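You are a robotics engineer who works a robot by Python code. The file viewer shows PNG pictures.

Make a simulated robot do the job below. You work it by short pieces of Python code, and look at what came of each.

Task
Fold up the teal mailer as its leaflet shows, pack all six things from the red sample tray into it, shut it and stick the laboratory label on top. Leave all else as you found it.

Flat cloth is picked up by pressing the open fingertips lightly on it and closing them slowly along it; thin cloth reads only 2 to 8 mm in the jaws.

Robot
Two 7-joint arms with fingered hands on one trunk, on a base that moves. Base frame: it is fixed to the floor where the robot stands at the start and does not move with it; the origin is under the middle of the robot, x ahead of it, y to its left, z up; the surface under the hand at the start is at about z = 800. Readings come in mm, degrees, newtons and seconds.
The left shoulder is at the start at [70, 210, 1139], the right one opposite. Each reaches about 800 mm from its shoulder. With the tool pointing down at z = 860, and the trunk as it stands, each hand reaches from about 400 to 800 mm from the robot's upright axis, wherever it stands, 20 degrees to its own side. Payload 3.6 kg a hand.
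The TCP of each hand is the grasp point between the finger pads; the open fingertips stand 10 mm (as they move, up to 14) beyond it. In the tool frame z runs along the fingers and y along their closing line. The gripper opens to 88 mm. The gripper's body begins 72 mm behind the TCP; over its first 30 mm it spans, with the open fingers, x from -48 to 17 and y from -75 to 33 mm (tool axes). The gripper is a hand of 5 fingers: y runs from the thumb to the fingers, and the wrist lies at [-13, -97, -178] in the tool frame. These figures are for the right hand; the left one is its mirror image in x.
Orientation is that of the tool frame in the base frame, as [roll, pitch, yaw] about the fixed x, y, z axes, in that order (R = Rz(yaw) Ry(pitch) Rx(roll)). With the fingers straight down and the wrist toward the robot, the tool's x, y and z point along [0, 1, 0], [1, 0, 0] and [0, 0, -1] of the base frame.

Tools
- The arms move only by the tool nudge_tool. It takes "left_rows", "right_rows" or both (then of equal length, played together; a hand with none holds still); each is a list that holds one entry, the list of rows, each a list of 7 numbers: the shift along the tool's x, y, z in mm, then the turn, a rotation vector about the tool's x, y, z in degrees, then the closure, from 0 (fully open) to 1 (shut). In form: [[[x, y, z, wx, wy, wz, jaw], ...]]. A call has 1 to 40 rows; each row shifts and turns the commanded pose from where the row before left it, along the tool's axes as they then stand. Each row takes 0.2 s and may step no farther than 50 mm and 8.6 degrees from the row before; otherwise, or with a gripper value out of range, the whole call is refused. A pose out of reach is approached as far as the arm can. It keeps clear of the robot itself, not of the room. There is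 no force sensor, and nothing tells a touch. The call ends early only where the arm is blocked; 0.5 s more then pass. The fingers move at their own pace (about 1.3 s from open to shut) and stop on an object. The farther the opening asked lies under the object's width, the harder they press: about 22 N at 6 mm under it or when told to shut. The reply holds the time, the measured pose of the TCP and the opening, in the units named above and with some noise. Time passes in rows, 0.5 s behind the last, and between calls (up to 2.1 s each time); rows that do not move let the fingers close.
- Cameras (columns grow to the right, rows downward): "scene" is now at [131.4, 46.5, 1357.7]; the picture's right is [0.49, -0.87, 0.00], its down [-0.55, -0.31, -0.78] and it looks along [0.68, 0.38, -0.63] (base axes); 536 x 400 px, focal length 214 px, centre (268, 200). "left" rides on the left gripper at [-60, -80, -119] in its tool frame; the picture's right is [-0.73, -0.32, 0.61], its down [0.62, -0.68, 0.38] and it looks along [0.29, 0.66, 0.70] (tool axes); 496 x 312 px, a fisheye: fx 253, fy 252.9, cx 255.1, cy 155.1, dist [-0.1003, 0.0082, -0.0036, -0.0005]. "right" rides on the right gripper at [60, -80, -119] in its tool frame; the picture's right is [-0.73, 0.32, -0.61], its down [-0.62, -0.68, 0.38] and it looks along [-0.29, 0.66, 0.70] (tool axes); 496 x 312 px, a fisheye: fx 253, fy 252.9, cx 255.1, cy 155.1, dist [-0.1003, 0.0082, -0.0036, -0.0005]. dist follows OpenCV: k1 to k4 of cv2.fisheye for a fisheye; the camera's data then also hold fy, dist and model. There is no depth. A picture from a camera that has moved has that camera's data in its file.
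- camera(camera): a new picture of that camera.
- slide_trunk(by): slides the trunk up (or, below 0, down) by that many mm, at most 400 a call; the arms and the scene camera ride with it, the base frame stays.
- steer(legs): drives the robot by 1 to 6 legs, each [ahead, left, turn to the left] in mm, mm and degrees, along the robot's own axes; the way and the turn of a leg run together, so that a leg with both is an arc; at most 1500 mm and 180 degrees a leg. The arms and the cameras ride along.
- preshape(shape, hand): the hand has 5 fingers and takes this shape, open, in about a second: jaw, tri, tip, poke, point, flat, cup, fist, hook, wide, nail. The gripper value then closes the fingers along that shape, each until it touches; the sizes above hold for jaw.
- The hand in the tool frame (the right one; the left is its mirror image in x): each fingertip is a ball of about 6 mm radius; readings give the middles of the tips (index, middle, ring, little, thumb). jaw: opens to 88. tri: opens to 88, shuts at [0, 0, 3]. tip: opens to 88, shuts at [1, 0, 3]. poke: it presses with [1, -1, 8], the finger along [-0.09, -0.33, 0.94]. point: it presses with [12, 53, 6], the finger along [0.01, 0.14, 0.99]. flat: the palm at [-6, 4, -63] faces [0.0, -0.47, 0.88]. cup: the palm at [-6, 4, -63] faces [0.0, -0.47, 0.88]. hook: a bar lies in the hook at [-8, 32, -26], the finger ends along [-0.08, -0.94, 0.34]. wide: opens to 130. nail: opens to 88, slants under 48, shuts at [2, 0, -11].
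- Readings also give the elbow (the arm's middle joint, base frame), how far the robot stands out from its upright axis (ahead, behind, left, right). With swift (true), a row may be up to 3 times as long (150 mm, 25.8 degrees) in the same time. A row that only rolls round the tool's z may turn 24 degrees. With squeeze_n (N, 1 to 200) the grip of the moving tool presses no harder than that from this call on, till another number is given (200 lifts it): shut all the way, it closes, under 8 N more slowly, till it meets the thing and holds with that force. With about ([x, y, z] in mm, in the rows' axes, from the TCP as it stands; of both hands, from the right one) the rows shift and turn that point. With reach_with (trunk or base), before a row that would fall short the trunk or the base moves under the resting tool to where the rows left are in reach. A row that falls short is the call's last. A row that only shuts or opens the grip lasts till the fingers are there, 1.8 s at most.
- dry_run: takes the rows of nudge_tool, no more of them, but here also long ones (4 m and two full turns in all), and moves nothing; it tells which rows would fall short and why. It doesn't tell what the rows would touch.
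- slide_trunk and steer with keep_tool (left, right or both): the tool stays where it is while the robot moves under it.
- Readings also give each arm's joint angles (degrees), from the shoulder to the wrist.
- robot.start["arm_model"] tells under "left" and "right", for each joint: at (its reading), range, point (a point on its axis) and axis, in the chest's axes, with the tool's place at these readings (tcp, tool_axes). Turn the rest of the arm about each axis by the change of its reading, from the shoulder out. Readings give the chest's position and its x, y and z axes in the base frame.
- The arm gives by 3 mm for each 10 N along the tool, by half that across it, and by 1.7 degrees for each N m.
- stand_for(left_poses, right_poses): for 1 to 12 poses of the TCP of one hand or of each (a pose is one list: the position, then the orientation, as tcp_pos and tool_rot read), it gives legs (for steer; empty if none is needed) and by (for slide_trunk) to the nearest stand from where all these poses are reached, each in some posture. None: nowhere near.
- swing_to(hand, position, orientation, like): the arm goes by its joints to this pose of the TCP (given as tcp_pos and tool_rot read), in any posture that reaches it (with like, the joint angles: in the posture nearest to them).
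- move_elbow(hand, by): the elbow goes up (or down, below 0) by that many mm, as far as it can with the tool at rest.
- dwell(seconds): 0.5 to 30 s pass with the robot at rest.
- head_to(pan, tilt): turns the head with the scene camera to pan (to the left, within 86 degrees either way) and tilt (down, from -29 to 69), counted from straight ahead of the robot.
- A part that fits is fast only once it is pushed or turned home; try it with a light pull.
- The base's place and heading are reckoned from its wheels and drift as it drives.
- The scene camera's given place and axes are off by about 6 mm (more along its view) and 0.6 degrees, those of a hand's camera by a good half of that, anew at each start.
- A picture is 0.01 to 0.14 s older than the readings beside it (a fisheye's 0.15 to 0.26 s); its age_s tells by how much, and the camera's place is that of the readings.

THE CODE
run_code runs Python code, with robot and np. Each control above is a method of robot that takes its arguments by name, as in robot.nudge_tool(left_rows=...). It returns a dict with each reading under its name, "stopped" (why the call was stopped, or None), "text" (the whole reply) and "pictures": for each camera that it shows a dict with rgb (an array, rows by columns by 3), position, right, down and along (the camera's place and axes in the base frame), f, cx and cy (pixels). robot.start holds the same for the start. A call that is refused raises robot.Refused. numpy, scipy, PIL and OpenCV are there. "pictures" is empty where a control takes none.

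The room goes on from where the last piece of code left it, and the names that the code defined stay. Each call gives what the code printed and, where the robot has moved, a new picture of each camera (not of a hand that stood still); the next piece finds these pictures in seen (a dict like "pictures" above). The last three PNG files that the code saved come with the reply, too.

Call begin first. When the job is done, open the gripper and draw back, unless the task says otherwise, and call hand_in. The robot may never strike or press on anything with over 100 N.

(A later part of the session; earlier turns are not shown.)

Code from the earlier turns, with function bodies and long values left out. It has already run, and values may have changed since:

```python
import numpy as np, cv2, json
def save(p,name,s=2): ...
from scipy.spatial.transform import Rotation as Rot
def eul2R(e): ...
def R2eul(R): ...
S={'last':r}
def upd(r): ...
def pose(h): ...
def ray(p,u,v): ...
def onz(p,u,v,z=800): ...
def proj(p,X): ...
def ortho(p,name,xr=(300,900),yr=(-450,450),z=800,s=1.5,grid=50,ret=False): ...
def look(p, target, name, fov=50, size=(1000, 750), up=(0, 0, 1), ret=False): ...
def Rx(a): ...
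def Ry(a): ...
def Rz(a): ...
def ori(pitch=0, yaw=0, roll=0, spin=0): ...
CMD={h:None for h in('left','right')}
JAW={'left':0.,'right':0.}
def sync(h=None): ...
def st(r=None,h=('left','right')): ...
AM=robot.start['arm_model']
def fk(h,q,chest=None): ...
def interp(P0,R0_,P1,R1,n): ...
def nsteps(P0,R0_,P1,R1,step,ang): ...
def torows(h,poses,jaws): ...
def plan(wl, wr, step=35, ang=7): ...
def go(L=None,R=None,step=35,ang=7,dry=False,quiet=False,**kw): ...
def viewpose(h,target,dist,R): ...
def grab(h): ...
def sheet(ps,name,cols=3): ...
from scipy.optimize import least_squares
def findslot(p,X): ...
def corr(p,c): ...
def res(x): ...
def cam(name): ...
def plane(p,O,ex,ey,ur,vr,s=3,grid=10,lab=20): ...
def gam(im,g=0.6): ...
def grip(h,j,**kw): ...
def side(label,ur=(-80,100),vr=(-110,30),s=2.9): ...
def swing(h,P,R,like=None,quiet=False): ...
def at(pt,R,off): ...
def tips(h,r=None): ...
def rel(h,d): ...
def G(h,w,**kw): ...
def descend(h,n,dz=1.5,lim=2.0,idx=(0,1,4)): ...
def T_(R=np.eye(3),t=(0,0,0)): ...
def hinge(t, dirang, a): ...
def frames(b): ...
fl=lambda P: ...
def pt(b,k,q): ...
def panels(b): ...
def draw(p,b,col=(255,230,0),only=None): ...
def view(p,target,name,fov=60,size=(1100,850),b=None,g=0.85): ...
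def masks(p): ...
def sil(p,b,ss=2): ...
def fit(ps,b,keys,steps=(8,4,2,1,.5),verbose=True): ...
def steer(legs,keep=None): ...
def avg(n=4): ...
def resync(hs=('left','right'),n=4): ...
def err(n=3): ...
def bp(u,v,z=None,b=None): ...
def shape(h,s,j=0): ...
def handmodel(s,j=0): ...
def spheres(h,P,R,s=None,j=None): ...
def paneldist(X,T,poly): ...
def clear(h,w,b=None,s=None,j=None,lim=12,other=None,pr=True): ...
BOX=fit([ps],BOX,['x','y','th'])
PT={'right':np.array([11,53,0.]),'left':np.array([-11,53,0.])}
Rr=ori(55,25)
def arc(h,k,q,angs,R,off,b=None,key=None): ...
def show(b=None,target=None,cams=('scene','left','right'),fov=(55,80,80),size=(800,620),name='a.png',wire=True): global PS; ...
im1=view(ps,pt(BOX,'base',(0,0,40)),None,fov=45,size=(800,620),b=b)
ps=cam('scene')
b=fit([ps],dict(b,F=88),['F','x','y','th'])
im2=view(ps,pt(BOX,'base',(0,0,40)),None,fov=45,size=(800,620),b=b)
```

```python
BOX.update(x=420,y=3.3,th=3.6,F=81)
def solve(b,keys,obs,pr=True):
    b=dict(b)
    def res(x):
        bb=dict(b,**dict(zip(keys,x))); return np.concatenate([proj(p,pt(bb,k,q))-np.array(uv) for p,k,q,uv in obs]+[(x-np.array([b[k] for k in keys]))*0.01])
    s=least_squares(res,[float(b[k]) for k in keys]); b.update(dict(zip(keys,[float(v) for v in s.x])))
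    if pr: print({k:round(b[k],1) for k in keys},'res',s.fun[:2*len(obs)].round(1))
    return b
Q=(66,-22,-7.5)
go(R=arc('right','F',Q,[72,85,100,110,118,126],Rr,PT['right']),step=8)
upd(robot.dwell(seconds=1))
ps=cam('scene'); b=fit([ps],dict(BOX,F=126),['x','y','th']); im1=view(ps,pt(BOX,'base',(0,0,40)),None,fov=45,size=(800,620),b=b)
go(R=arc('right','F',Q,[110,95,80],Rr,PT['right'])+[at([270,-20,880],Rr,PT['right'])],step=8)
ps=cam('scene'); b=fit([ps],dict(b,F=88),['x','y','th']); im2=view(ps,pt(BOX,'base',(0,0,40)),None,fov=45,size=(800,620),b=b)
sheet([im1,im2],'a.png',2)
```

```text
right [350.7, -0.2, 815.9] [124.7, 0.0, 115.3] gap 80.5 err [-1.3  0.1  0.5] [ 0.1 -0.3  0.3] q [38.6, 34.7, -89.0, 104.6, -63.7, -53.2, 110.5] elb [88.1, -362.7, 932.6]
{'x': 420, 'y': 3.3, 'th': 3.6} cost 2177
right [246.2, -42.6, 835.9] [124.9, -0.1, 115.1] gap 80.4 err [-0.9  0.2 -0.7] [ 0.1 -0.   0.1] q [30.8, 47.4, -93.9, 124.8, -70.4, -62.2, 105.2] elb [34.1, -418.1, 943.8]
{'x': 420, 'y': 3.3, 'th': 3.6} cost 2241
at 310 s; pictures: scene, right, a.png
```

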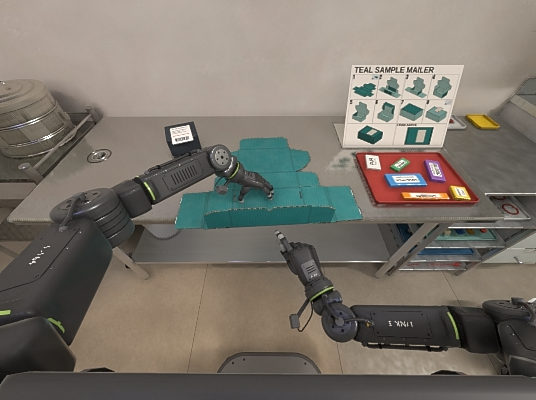

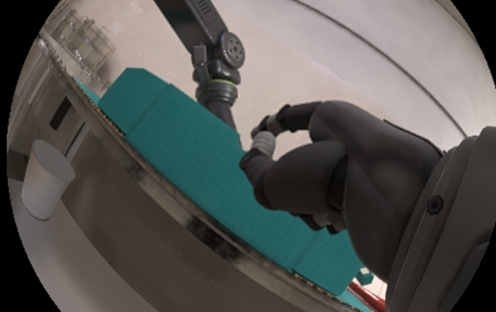

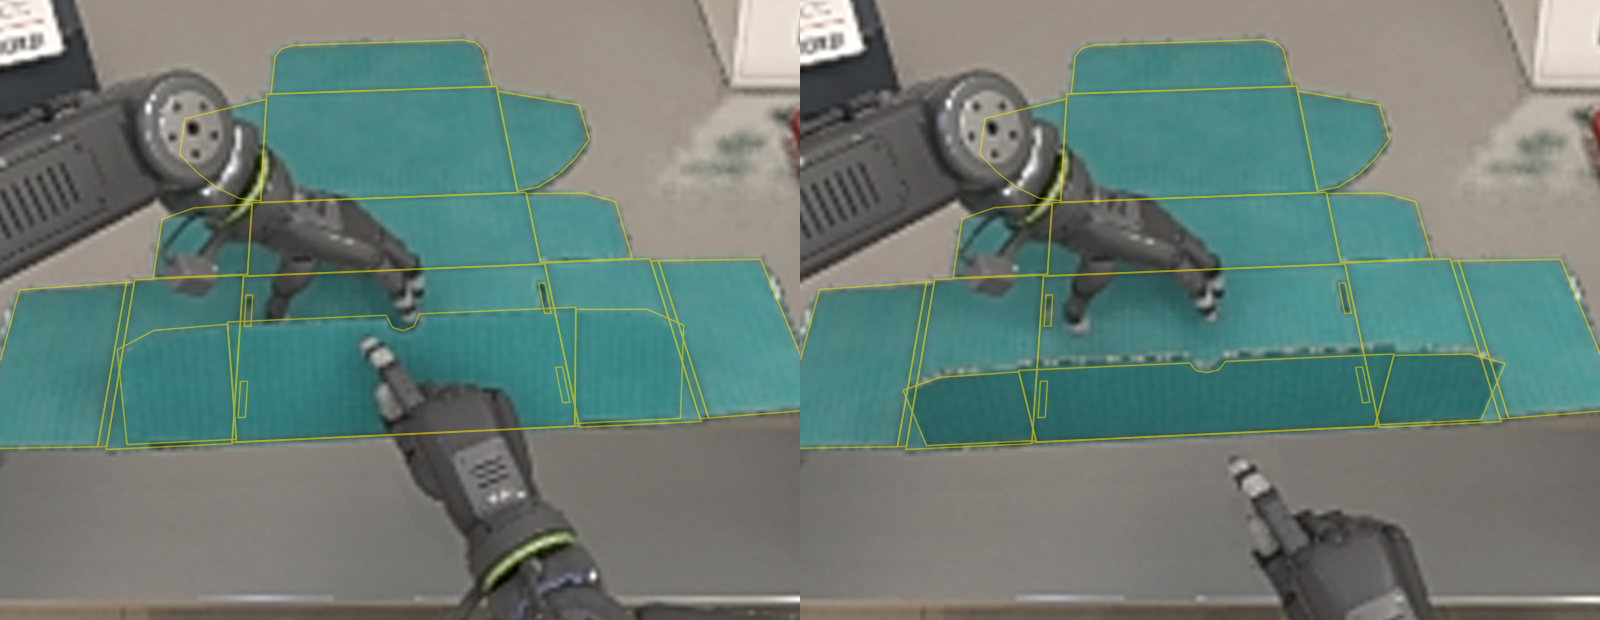

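```python
BOX['F']=91.5
G('left',[rel('left',[0,0,100]),([400,200,950],ori(10,-50))])
G('right',[at([270,-120,980],ori(45,35),PT['right']),([380,-280,960],ori(20,50))])
steer([[130,0,0]])
def trunk(by,keep=None):
    kw={'keep_tool':keep} if keep else {}
    r=upd(robot.slide_trunk(by=float(by),**kw))
    for h in('left','right'):
        if keep not in(h,'both'): sync(h)
    print('chest',r['chest position'],r.get('stopped')); return r
trunk(-80,'both'); resync()
shape('left','point'); shape('right','flat')
upd(robot.head_to(pan=0,tilt=50))
ps=cam('scene'); BOX=fit([ps],BOX,['x','y','th']); view(ps,[500,0,820],'a.png',fov=85,b=BOX); st()
```

```text
left [400.3, 198.1, 949.2] [169.9, 0.2, 40.2] gap 80.3 err [ 0.3 -1.9 -0.8] [-0.2  0.1  0.2] q [74.2, 62.4, -75.8, 103.4, 93.0, -45.5, -13.6] elb [84.5, 468.0, 1105.0]
right [246.4, -132.5, 923.4] [133.2, 0.1, 123.7] gap 80.4 err [-133.6  147.5  -36.6] [ 17.9 -20.1 -16. ] q [44.5, 78.3, -89.4, 144.2, -53.7, -39.2, 109.1] elb [-14.5, -505.2, 1076.5]
base [-18.2, -2.4, -0.1] None
left [534.6, 195.6, 949.0] [169.9, 0.2, 40.3] gap 80.3 err [0. 0. 0.] [0. 0. 0.] q [74.3, 62.3, -75.8, 103.3, 92.9, -45.6, -13.6] elb [217.9, 468.3, 1102.6]
right [380.2, -134.3, 923.4] [133.2, 0.0, 123.7] gap 80.4 err [0. 0. 0.] [0. 0. 0.] q [44.5, 78.3, -89.4, 144.1, -53.8, -39.2, 109.2] elb [115.9, -505.5, 1076.8]
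chest [-14.1, -2.4, 1141.9] None
left point [[-11.2, 52.9, 0.1], [8.6, -6.0, -47.5], [21.1, -8.3, -52.0], [30.9, -7.6, -56.3], [-14.8, 26.4, -23.8]] None
right flat [[9.1, 79.4, -18.4], [-8.9, 88.8, -16.5], [-27.6, 82.8, -19.9], [-45.7, 62.9, -29.3], [34.6, 47.2, -40.9]] None
{'x': 419, 'y': 2.3, 'th': 3.6} cost 2120
left [533.0, 196.0, 949.4] [169.9, 0.1, 40.2] gap 80.9 err [ 0.   0.  -0.1] [-0.  0.  0.] q [74.3, 62.3, -75.8, 103.4, 92.9, -45.6, -13.5] elb [218.6, 466.5, 1104.1]
right [379.8, -134.4, 923.3] [133.1, 0.1, 123.7] gap 0.0 err [ 0. -0.  0.] [ 0. -0. -0.] q [44.4, 78.2, -89.3, 143.9, -53.8, -39.2, 109.2] elb [115.9, -505.5, 1076.8]
at 326 s; pictures: scene, right, left, a.png
```

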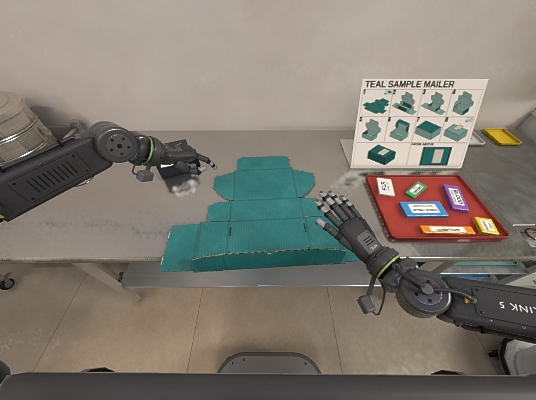

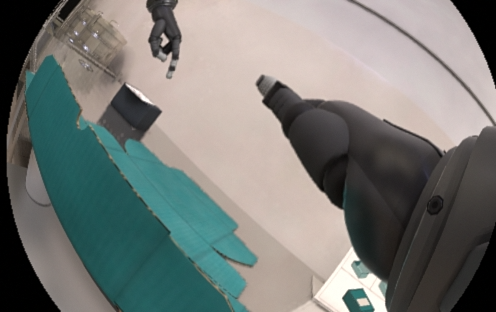

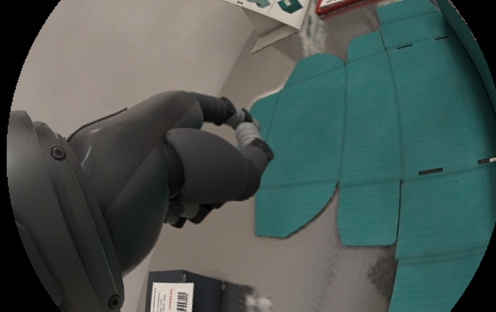

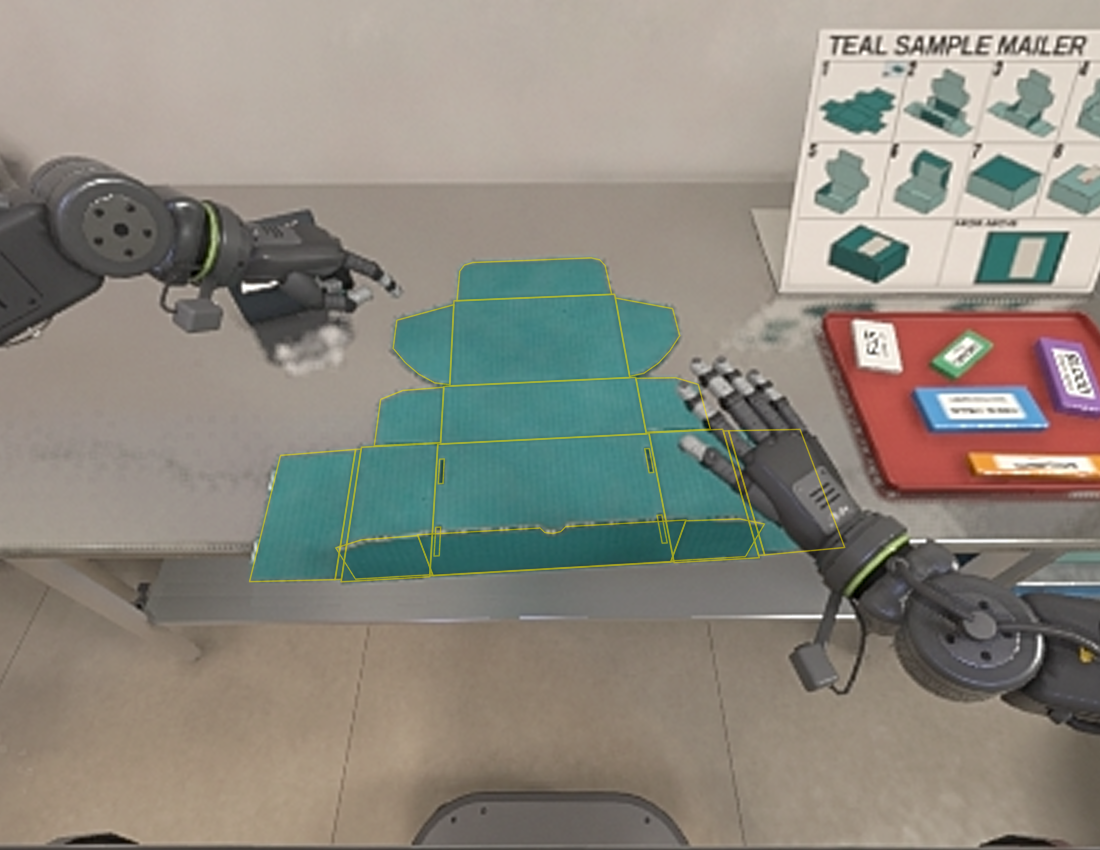

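```python
class Short(Exception): pass
def go(L=None,R=None,step=35,ang=7,dry=False,quiet=False,tol=12,check=True,**kw):
    out=plan(L,R,step,ang); hs=list(out); N=len(out[hs[0]][0])
    if dry:
        sub=list(range(N)) if N<=40 else [int(round(i)) for i in np.linspace(0,N-1,40)]
        a={h+'_rows':[torows(h,[out[h][0][i] for i in sub],[out[h][1][i] for i in sub])] for h in hs}
        r=robot.dry_run(**a); print(N,'rows:',[l for l in r['text'].split('\n') if 'fingertips' not in l]); return r
    for s in range(0,N,40):
        a={h+'_rows':[torows(h,out[h][0][s:s+40],[min(1,max(0,j)) for j in out[h][1][s:s+40]])] for h in hs}
        if check and N>3:
            d=robot.dry_run(**a)
            if 'every row is in reach' not in d['text'] or 'short' in d['text']:
                print([l for l in d['text'].split('\n') if 'fingertips' not in l]); raise Short('dry run fails at chunk %d'%s)
        r=upd(robot.nudge_tool(**a,**kw))
        e=min(N,s+40)-1
        for h in hs: CMD[h]=out[h][0][e]; JAW[h]=min(1,max(0,out[h][1][e]))
        bad=[h for h in hs if np.linalg.norm(np.array(r[h+'_tcp_pos'])-CMD[h][0])>tol]
        if r.get('stopped') or bad:
            st(r,hs); print([l for l in r['text'].split('\n') if not l.startswith(('left_','right_','chest','head','trunk','robot','stands'))])
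            for h in hs: sync(h)
            raise Short('stopped/short')
    if not quiet: st(r,hs)
    return r
G('right',[([440,-150,950],None),([560,-230,940],ori(15,55))])
trunk(-80,'both'); resync(); st()
```

```text
right [560.9, -231.0, 939.3] [164.7, -0.3, 145.3] gap 0.0 err [ 0.9 -1.  -0.7] [0.4 0.1 0.3] q [121.7, 49.5, -148.0, 91.2, -0.4, 25.9, 95.6] elb [245.0, -434.9, 1227.9]
chest [-13.9, -0.9, 1063.1] None
left [533.2, 196.3, 949.5] [169.9, 0.1, 40.2] gap 80.9 err [ 0. -0. -0.] [-0.  0.  0.] q [82.2, 61.8, -71.5, 103.2, 97.0, -55.6, -10.7] elb [223.8, 468.5, 1049.0]
right [560.9, -229.9, 939.0] [164.9, 0.0, 145.3] gap 0.0 err [ 0.   0.  -0.1] [ 0. -0. -0.] q [131.2, 50.5, -146.7, 91.9, -12.3, 31.7, 112.0] elb [221.5, -441.2, 1179.4]
at 332 s; pictures: scene, right
```

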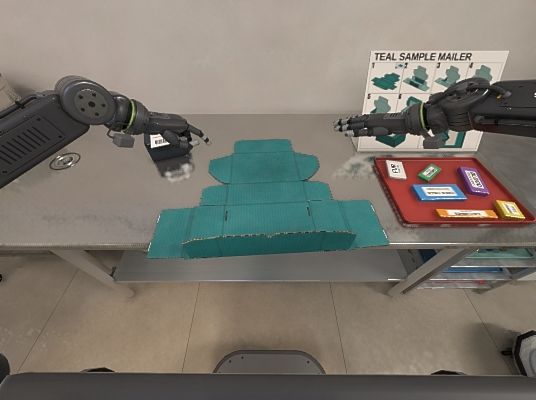

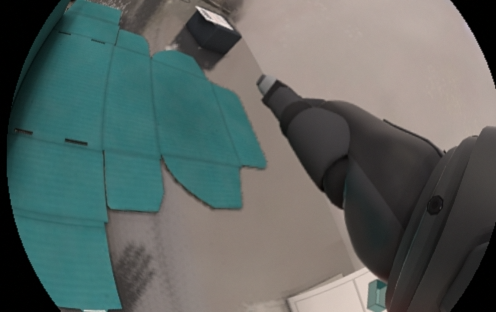

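```python
LIM=np.array(AM['right']['range'])
def _fkfast(h,q):
    m=AM[h]; R=np.eye(3); t=np.zeros(3); pts=[];axs=[]
    for i in range(7):
        a=np.array(m['axis'][i]); a=a/np.linalg.norm(a); p0=np.array(m['point'][i]); pts.append(R@p0+t); axs.append(R@a)
        th=np.radians(q[i]-m['at'][i]); K=np.array([[0,-a[2],a[1]],[a[2],0,-a[0]],[-a[1],a[0],0]]); Ri=np.eye(3)+np.sin(th)*K+(1-np.cos(th))*K@K
        t=t+R@(p0-Ri@p0); R=R@Ri
    return R@np.array(m['tcp'])+t, R@np.array(m['tool_axes']).T, np.array(pts), np.array(axs)
def ik(h,P,R,q0,dc=(0,0,0),w=1.0,stick=0.0):
    r=S['last']; C=np.array(r['chest axes']).T; c=np.array(r['chest position'])+np.array(dc)
    Pc=C.T@(np.array(P)-c); Rc=C.T@R; mid=LIM.mean(1); hw=(LIM[:,1]-LIM[:,0])/2; q0=np.clip(np.array(q0,float),LIM[:,0]+.1,LIM[:,1]-.1)
    def res(q):
        p,Rr,_,_=_fkfast(h,q); u=(q-mid)/hw
        return np.r_[p-Pc,Rot.from_matrix(Rr@Rc.T).as_rotvec(degrees=True)*3,w*2*u**3,stick*(q-q0)]
    s=least_squares(res,q0,bounds=(LIM[:,0],LIM[:,1]),xtol=1e-4,ftol=1e-4); q=s.x
    _,_,pts,_=_fkfast(h,q)
    return q,np.linalg.norm(s.fun[:6]),np.min(np.minimum(q-LIM[:,0],LIM[:,1]-q)),pts@C.T+c
SEEDS=[[55,70,-60,110,52,-43,36],[70,26,-80,68,98,-52,-44],[31,47,-94,116,-75,-60,114],[40,60,-20,90,80,-40,-10],[68,37,-73,73,-12,46,85],[40,100,-51,112,27,-13,71],[60,40,-60,80,-80,50,120],[10,60,0,110,70,-50,0]]
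def postures(h,w,dc=(0,0,0),pr=True):
    out=[]
    for s_ in SEEDS:
        q,e,m,pts=ik(h,w[0],w[1],s_,dc)
        if e<2 and not any(np.abs(q-o[1]).max()<12 for o in out): out.append((m,q,pts))
    out.sort(key=lambda o:-o[0])
    if pr:
        if not out: print('  no posture')
        for m,q,pts in out: print('  margin %.0f'%m,q.round(),'elbow',pts[3].round(),'wrist',pts[5].round())
    return out
def follow(h,ws,q0,dc=(0,0,0)):
    q=q0
    for w in ws:
        q,e,m,pts=ik(h,w[0],w[1],q,dc); print('  e %.1f m %.0f'%(e,m),q.round(),'elb',pts[3].round(),'wr',pts[5].round())
FM={'right':np.array([-9,88,-16.]),'left':np.array([9,88,-16.])}; FI={'right':np.array([10,80,-20.]),'left':np.array([-10,80,-20.])}
RW=ori(14,62)
wW=at(pt(BOX,'lid',(98,-202,8)),RW,FM['right']); print('wedge start',wW[0]); clear('right',wW); oW=postures('right',wW)
RP=ori(8,-45)
wP=at(bp(-65,222,809),RP,PT['left']); print('press',bp(-65,222,809)); clear('left',wP,lim=25); oP=postures('left',wP)
```

```text
wedge start [ 643.  -250.8  772.2]
[(1.5, 'table', 'f1')]
  margin 25 [ 74.  37. -87.  43. -42.  56. 101.] elbow [ 306. -376.  993.] wrist [ 590. -378.  921.]
  margin 19 [ 65.  35. -61.  43. 114. -62. -74.] elbow [ 300. -369.  962.] wrist [ 590. -378.  921.]
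press [340.2 219.8 809. ]
[(0.7, 'IL', 'f0'), (8.8, 'ML', 'f0'), (14.2, 'SL', 'f0'), (21.8, 'table', 'f0'), (22.3, 'IL', 'curl1'), (22.5, 'IL', 'th'), (24.9, 'IL', 'curl2')]
  margin 3 [-41.  55.  31. 141.  77. -58. -21.] elbow [-34. 467. 924.] wrist [234. 359. 964.]
  margin 3 [ 24. 106. -58. 141.  74. -13.  -2.] elbow [  43.  508. 1128.] wrist [234. 359. 964.]
  margin 2 [  65.  104.  -94.  141. -101.   24.  170.] elbow [  14.  512. 1081.] wrist [234. 359. 964.]
at 332 s; pictures: none, as the robot has not moved
```

```python
RP=ori(8,-78)
wP=at(bp(-65,222,809),RP,PT['left']); clear('left',wP,lim=25); oP=postures('left',wP)
up=lambda w,d:(np.array(w[0])+np.array([0,0,d]) if np.isscalar(d) else np.array(w[0])+np.array(d),w[1])
swing('left',*up(wP,130),like=oP[0][1]); G('left',[up(wP,15)],step=20)
swing('right',*up(wW,120),like=oW[0][1]); G('right',[up(wW,15)],step=20); G('right',[up(wW,1.5)],step=4)
print(tips('right').round(1)); print(tips('left').round(1))
show()
```

```text
[(0.7, 'IL', 'f0'), (8.8, 'ML', 'f0'), (14.1, 'IL', 'th'), (14.2, 'SL', 'f0'), (20.6, 'IL', 'curl1'), (21.8, 'table', 'f0'), (24.5, 'IL', 'curl2')]
  margin 23 [-17.  99.  -9. 121. -45.  40. 101.] elbow [  95.  511. 1099.] wrist [327. 394. 964.]
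  margin 23 [  3.  92. -24. 121. -54.  45. 108.] elbow [  81.  514. 1067.] wrist [327. 394. 964.]
  margin 23 [ 31.  91. -51. 121. 125. -47. -70.] elbow [  78.  514. 1060.] wrist [327. 394. 964.]
left [340.3, 274.9, 932.8] [171.8, -0.1, 12.0] gap 80.9 err [0.3 1.5 1.2] [-0.2 -0.1 -0. ] q [10.4, 113.0, -17.7, 124.6, -28.5, 50.5, 105.2] elb [62.9, 494.4, 1174.8]
left [339.5, 273.9, 817.0] [171.7, 0.0, 12.0] gap 80.9 err [-0.5  0.5  0.4] [-0.3 -0.1 -0. ] q [-8.3, 101.6, -15.5, 122.7, -42.2, 40.4, 101.5] elb [89.0, 509.1, 1114.2]
right [644.0, -250.6, 891.6] [165.9, -0.1, 152.0] gap 0.0 err [ 1.   0.2 -0.6] [ 0.1  0.  -0. ] q [90.6, 43.5, -93.2, 54.0, -43.0, 59.6, 114.8] elb [296.2, -401.0, 1051.4]
right [642.6, -250.1, 786.5] [165.8, -0.2, 152.0] gap 0.0 err [-0.4  0.7 -0.7] [ 0.3  0.1 -0. ] q [78.5, 39.8, -92.0, 47.1, -38.9, 54.6, 102.8] elb [302.0, -387.1, 999.7]
right [642.9, -250.6, 773.4] [165.9, -0.1, 152.0] gap 0.0 err [-0.1  0.2 -0.3] [ 0.1  0.  -0. ] q [76.9, 38.6, -91.4, 44.9, -38.4, 54.6, 100.9] elb [300.8, -377.8, 994.7]
[[ 667.1 -182.7  809.2]
 [ 689.4 -182.3  811. ]
 [ 702.8 -197.   812.8]
 [ 708.6 -224.5  817.1]
 [ 629.9 -203.2  822.4]]
[[339.2 220.1 824.9]
 [344.5 287.3 863.5]
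 [356.3 293.4 868.1]
 [366.2 295.3 872.2]
 [329.5 248.4 844.8]]
at 342 s; pictures: scene, right, left, a.png
```

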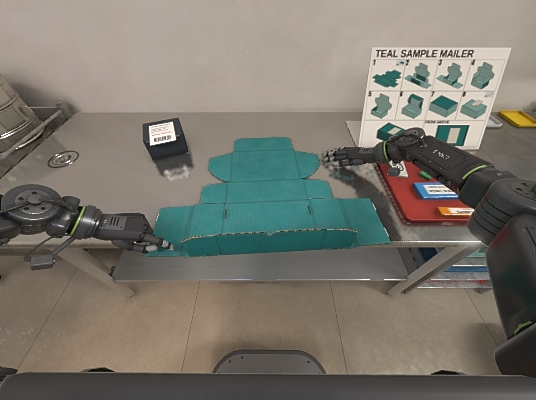

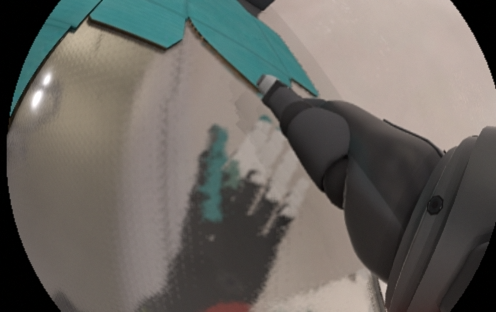

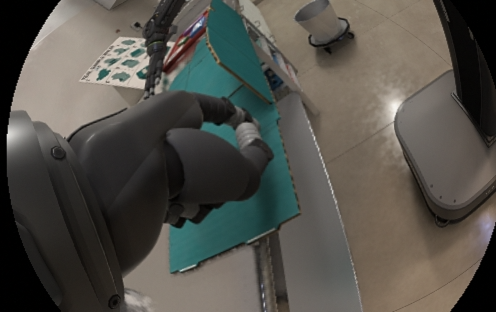

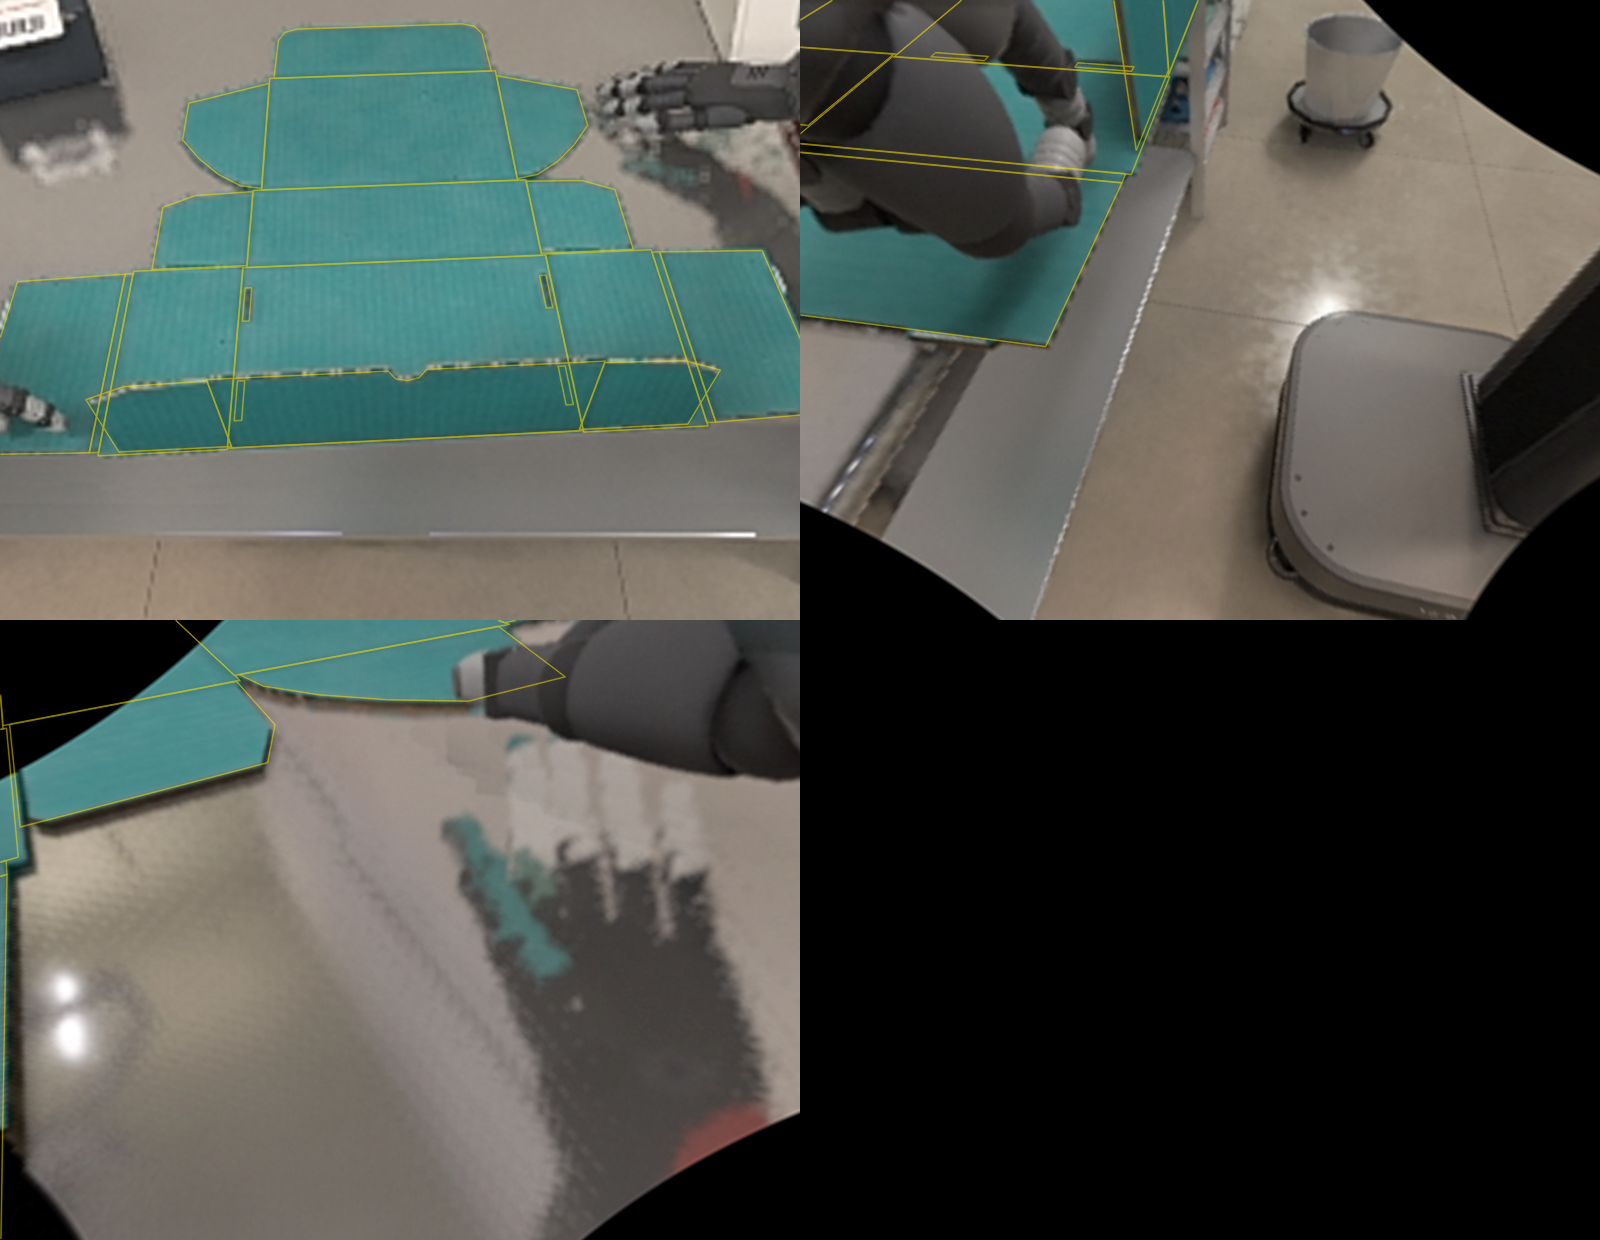

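```python
ims=[]
for dz in(0,-4,-7):
    G('left',[up(wP,dz)],step=2.5); print(tips('left')[0].round(1))
    ims.append(view(cam('right'),pt(BOX,'lid',(20,-120,15)),None,fov=70,size=(760,480),b=BOX))
ims.append(view(cam('scene'),pt(BOX,'base',(80,0,15)),None,fov=80,size=(760,480),b=BOX))
sheet(ims,'a.png',2)
```

```text
left [340.4, 273.4, 801.6] [171.7, -0.1, 12.0] gap 80.9 err [ 0.4 -0.  -0. ] [-0.3 -0.2 -0. ] q [-10.2, 100.5, -14.7, 122.4, -43.6, 39.9, 101.4] elb [93.3, 513.2, 1097.2]
[340.3 219.9 809.1]
left [341.0, 274.1, 799.3] [171.7, -0.1, 11.9] gap 0.0 err [1.  0.7 1.7] [-0.3 -0.2 -0.1] q [-11.5, 99.6, -13.3, 121.9, -44.4, 40.3, 101.7] elb [90.8, 513.2, 1092.5]
[340.1 220.  807.3]
left [340.6, 274.1, 796.5] [171.6, 0.1, 11.9] gap 0.0 err [0.6 0.7 1.9] [-0.4  0.  -0.1] q [-12.7, 98.7, -12.3, 121.5, -45.1, 40.6, 101.8] elb [93.0, 515.4, 1087.9]
[339.8 220.  804.6]
at 346 s; pictures: scene, left, a.png
```

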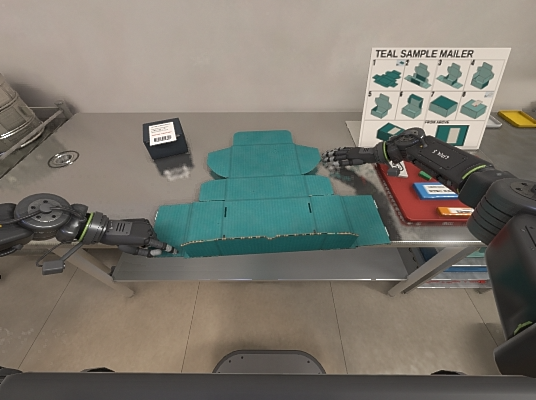

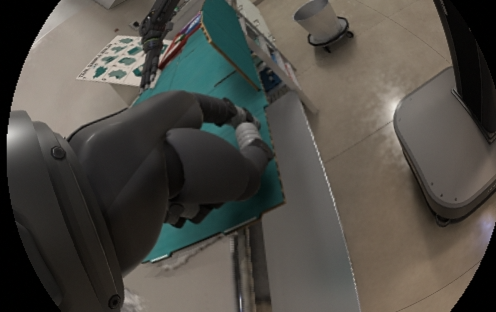

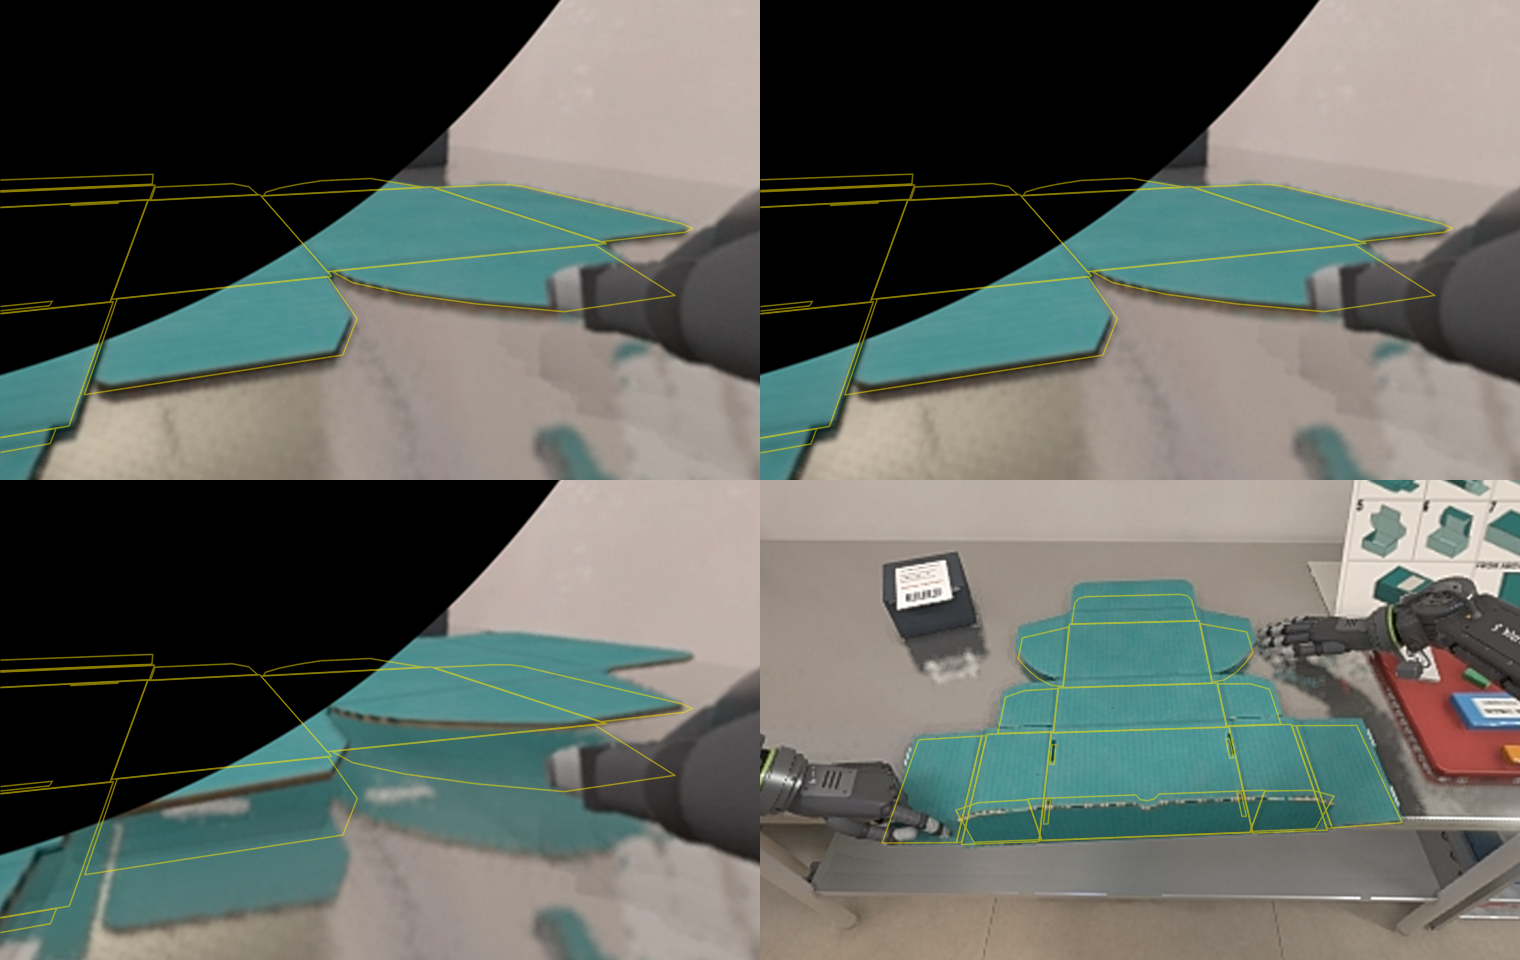

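```python
G('left',[up(wP,-9)],step=2)
i1=view(cam('right'),pt(BOX,'lid',(20,-120,15)),None,fov=70,size=(760,480),b=BOX)
wI=at(pt(BOX,'lid',(108,-128,9.5)),ori(16,66),FM['right'])
G('right',[wI],step=10)
i2=view(cam('right'),pt(BOX,'lid',(20,-120,15)),None,fov=90,size=(760,480),b=BOX)
i3=view(cam('scene'),pt(BOX,'base',(80,0,15)),None,fov=80,size=(760,480),b=BOX)
sheet([i1,i2,i3],'a.png',2)
```

```text
left [340.5, 272.7, 793.0] [171.5, -0.1, 11.8] gap 80.7 err [ 0.5 -0.7  0.4] [-0.5 -0.2 -0.2] q [-13.9, 98.0, -11.2, 121.3, -45.9, 40.7, 102.1] elb [88.6, 512.1, 1084.0]
right [653.7, -177.0, 769.8] [164.4, -0.2, 156.0] gap 0.0 err [ 0.   1.2 -1.1] [-0.3  0.3  0. ] q [76.4, 30.7, -91.0, 42.8, -38.7, 52.8, 101.5] elb [324.3, -341.1, 989.5]
at 348 s; pictures: scene, right, left, a.png
```

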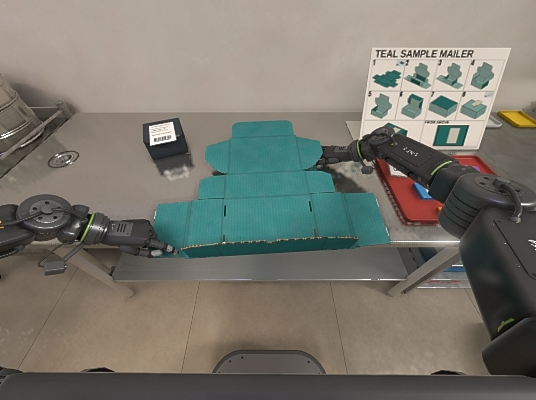

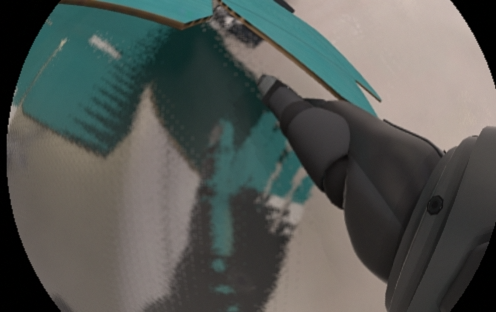

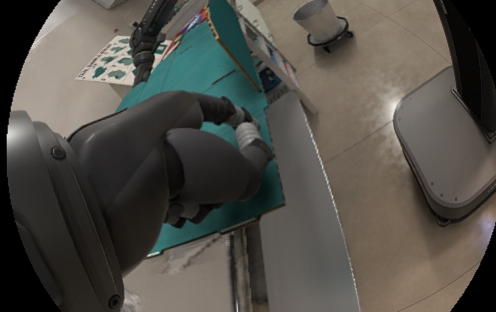

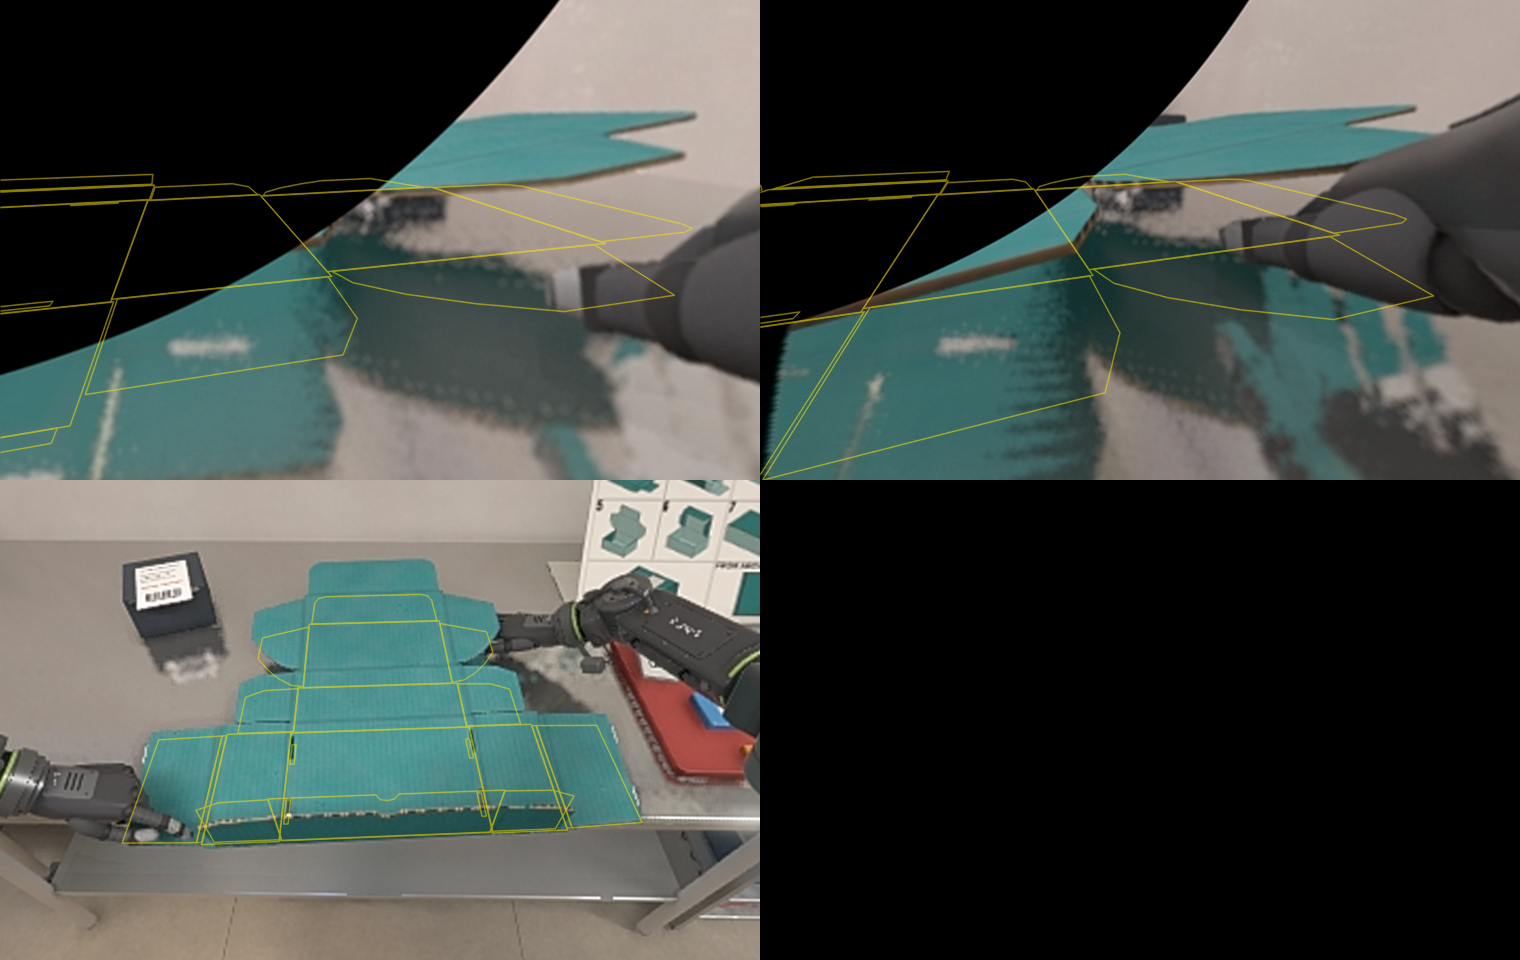

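```python
wI=at(pt(BOX,'lid',(100,-88,32)),ori(27,72),FM['right'])
G('right',[wI],step=10)
G('left',[up(wP,3)],step=2); G('left',[up(wP,130)],step=25)
shape('left','flat')
ps=cam('scene'); b=fit([ps],dict(BOX,B=12),['x','y','th','B','lid','pitch']); view(ps,pt(BOX,'base',(80,0,15)),'a.png',fov=80,b=b)
for u,v,yw,pi in[(-15,25,-86,16),(-18,35,-88,16),(-20,40,-90,14)]:
    w=at(bp(u,v,806),ori(pi,yw),FM['left']); print(u,v,yw)
    for B_,l_ in((126,0),(126,22)): clear('left',w,dict(BOX,B=B_,lid=l_),lim=20)
postures('left',w)
```

```text
right [654.6, -133.2, 778.3] [153.0, 0.1, 161.9] gap 0.0 err [ 1.1  0.9 -0.5] [-0.  -0.1 -0.1] q [71.7, 25.6, -82.5, 35.8, -31.7, 58.7, 89.2] elb [327.8, -318.8, 967.1]
left [340.6, 274.2, 803.3] [171.8, -0.1, 12.1] gap 80.7 err [ 0.6  0.8 -1.3] [-0.2 -0.1  0.1] q [-9.8, 100.9, -14.7, 122.5, -43.3, 40.1, 101.5] elb [90.4, 508.6, 1102.7]
left [340.0, 273.4, 930.8] [171.7, -0.1, 12.1] gap 80.7 err [-0.  -0.  -0.8] [-0.3 -0.2  0.1] q [10.5, 114.4, -17.3, 124.6, -26.7, 50.7, 104.5] elb [60.1, 491.4, 1176.0]
left flat [[-9.9, 79.4, -19.8], [9.2, 88.6, -15.8], [28.4, 82.2, -20.2], [46.0, 63.1, -30.3], [-35.0, 47.7, -39.8]] None
{'x': 420, 'y': -0.7, 'th': 4.2, 'B': 18, 'lid': -10, 'pitch': 3.9} cost 2874
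-15 25 -86
[(-3.3, 'base', 'f1'), (-1.5, 'table', 'f1'), (-0.1, 'base', 'f2'), (0.6, 'base', 'f0'), (4.5, 'base', 'f3'), (8.0, 'DL', 'wrist'), (9.2, 'base', 'th')]
[(-3.8, 'DL', 'wrist'), (-3.3, 'base', 'f1'), (-1.5, 'table', 'f1'), (-0.1, 'base', 'f2'), (0.6, 'base', 'f0'), (4.5, 'base', 'f3'), (9.2, 'base', 'th')]
-18 35 -88
[(-3.3, 'base', 'f1'), (-1.5, 'table', 'f1'), (-0.1, 'base', 'f2'), (0.6, 'base', 'f0'), (4.5, 'base', 'f3'), (8.5, 'F', 'th'), (9.2, 'base', 'th')]
[(-3.3, 'base', 'f1'), (-1.5, 'table', 'f1'), (-0.1, 'base', 'f2'), (0.6, 'base', 'f0'), (2.9, 'DL', 'wrist'), (4.5, 'base', 'f3'), (8.5, 'F', 'th')]
-20 40 -90
[(-3.3, 'base', 'f1'), (-1.5, 'table', 'f1'), (0.1, 'base', 'f2'), (0.9, 'base', 'f0'), (5.5, 'base', 'f3'), (8.0, 'BL', 'palm'), (8.1, 'F', 'th')]
[(-3.3, 'base', 'f1'), (-1.5, 'table', 'f1'), (0.1, 'base', 'f2'), (0.9, 'base', 'f0'), (1.7, 'DL', 'wrist'), (5.5, 'base', 'f3'), (8.0, 'BL', 'palm')]
  margin 30 [ 65.  63. -85. 114. -64.  43. 119.] elbow [205. 467. 986.] wrist [400. 259. 918.]
  margin 30 [ 50.  61. -68. 114. 109. -50. -57.] elbow [193. 463. 953.] wrist [400. 260. 918.]
at 355 s; pictures: scene, right, left, a.png
```

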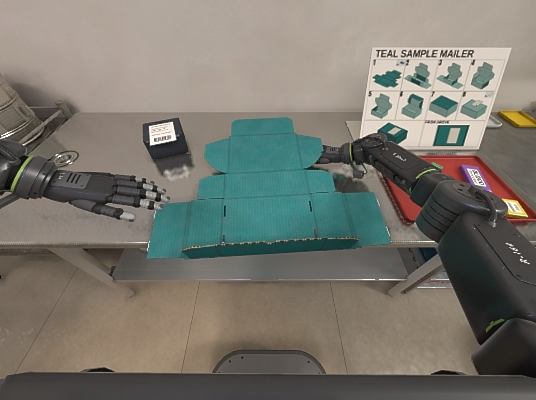

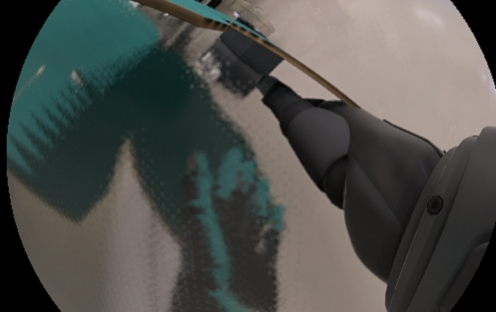

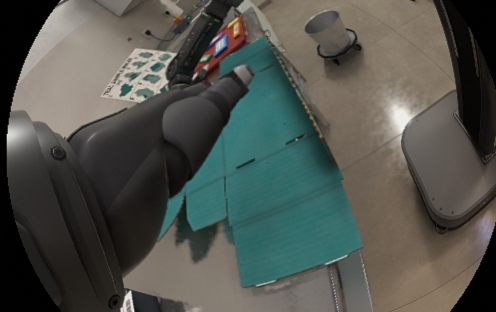

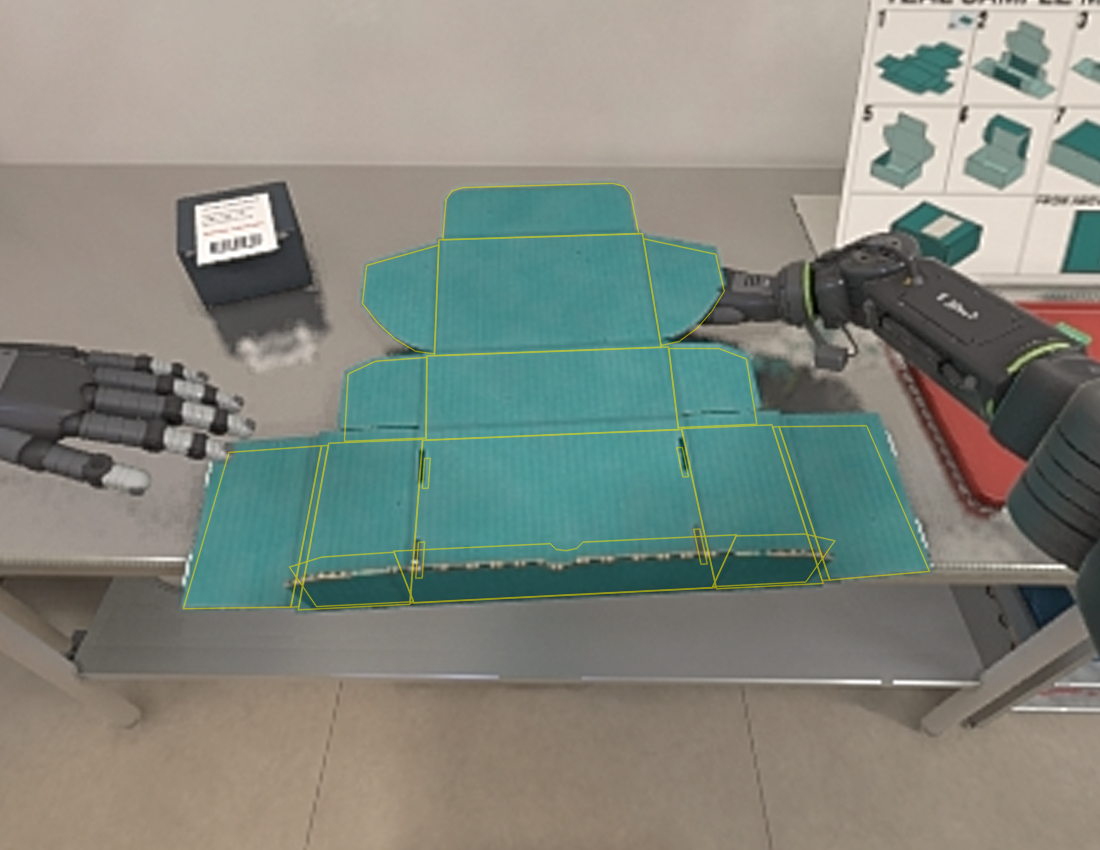

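```python
RHF=ori(16,-86)
wH=at(bp(-12,32,804),RHF,FM['left']); o=postures('left',wH)
swing('left',*up(wH,125),like=[65,63,-85,114,-64,43,119])
G('left',[up(wH,25)],step=20); G('left',[wH],step=4); print(err(2)); print(tips('left').round(1))
ps=cam('scene'); b=fit([ps],dict(BOX,B=12,lid=3),['x','y','th','B','lid']); show(b)
```

```text
margin 29 [ 62.  63. -84. 115. -66.  39. 122.] elbow [203. 467. 978.] wrist [393. 255. 909.]
  margin 29 [ 45.  60. -63. 115. 105. -47. -53.] elbow [187. 461. 939.] wrist [393. 256. 909.]
left [390.5, 114.0, 890.0] [164.2, 0.3, 4.1] gap 80.6 err [0.1 1.2 0.6] [0.2 0.3 0.1] q [78.6, 66.6, -80.8, 122.3, -61.3, 47.9, 136.7] elb [202.9, 483.0, 1032.1]
left [390.9, 113.7, 791.4] [164.1, 0.0, 4.0] gap 80.6 err [0.5 0.9 2. ] [ 0.1  0.  -0. ] q [66.6, 64.0, -85.5, 117.2, -65.7, 39.2, 125.4] elb [202.4, 473.5, 994.7]
left [391.0, 112.1, 766.8] [163.2, -0.3, 4.1] gap 80.6 err [ 0.6 -0.7  2.4] [-0.8 -0.4  0.1] q [63.2, 63.0, -85.9, 115.3, -65.1, 36.8, 121.4] elb [203.3, 465.6, 982.4]
{'left': array([ 0.9, -1. ,  2.4]), 'right': array([ 0.6,  1.3, -0.6])}
[[386.3  38.9 809.4]
 [406.   31.4 809.5]
 [424.1  40.1 810.5]
 [441.6  62.1 814.6]
 [360.4  75.1 819.1]]
{'x': 416, 'y': 1.3, 'th': 4.2, 'B': 12.5, 'lid': 6.0} cost 3346
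at 363 s; pictures: scene, left, a.png
```

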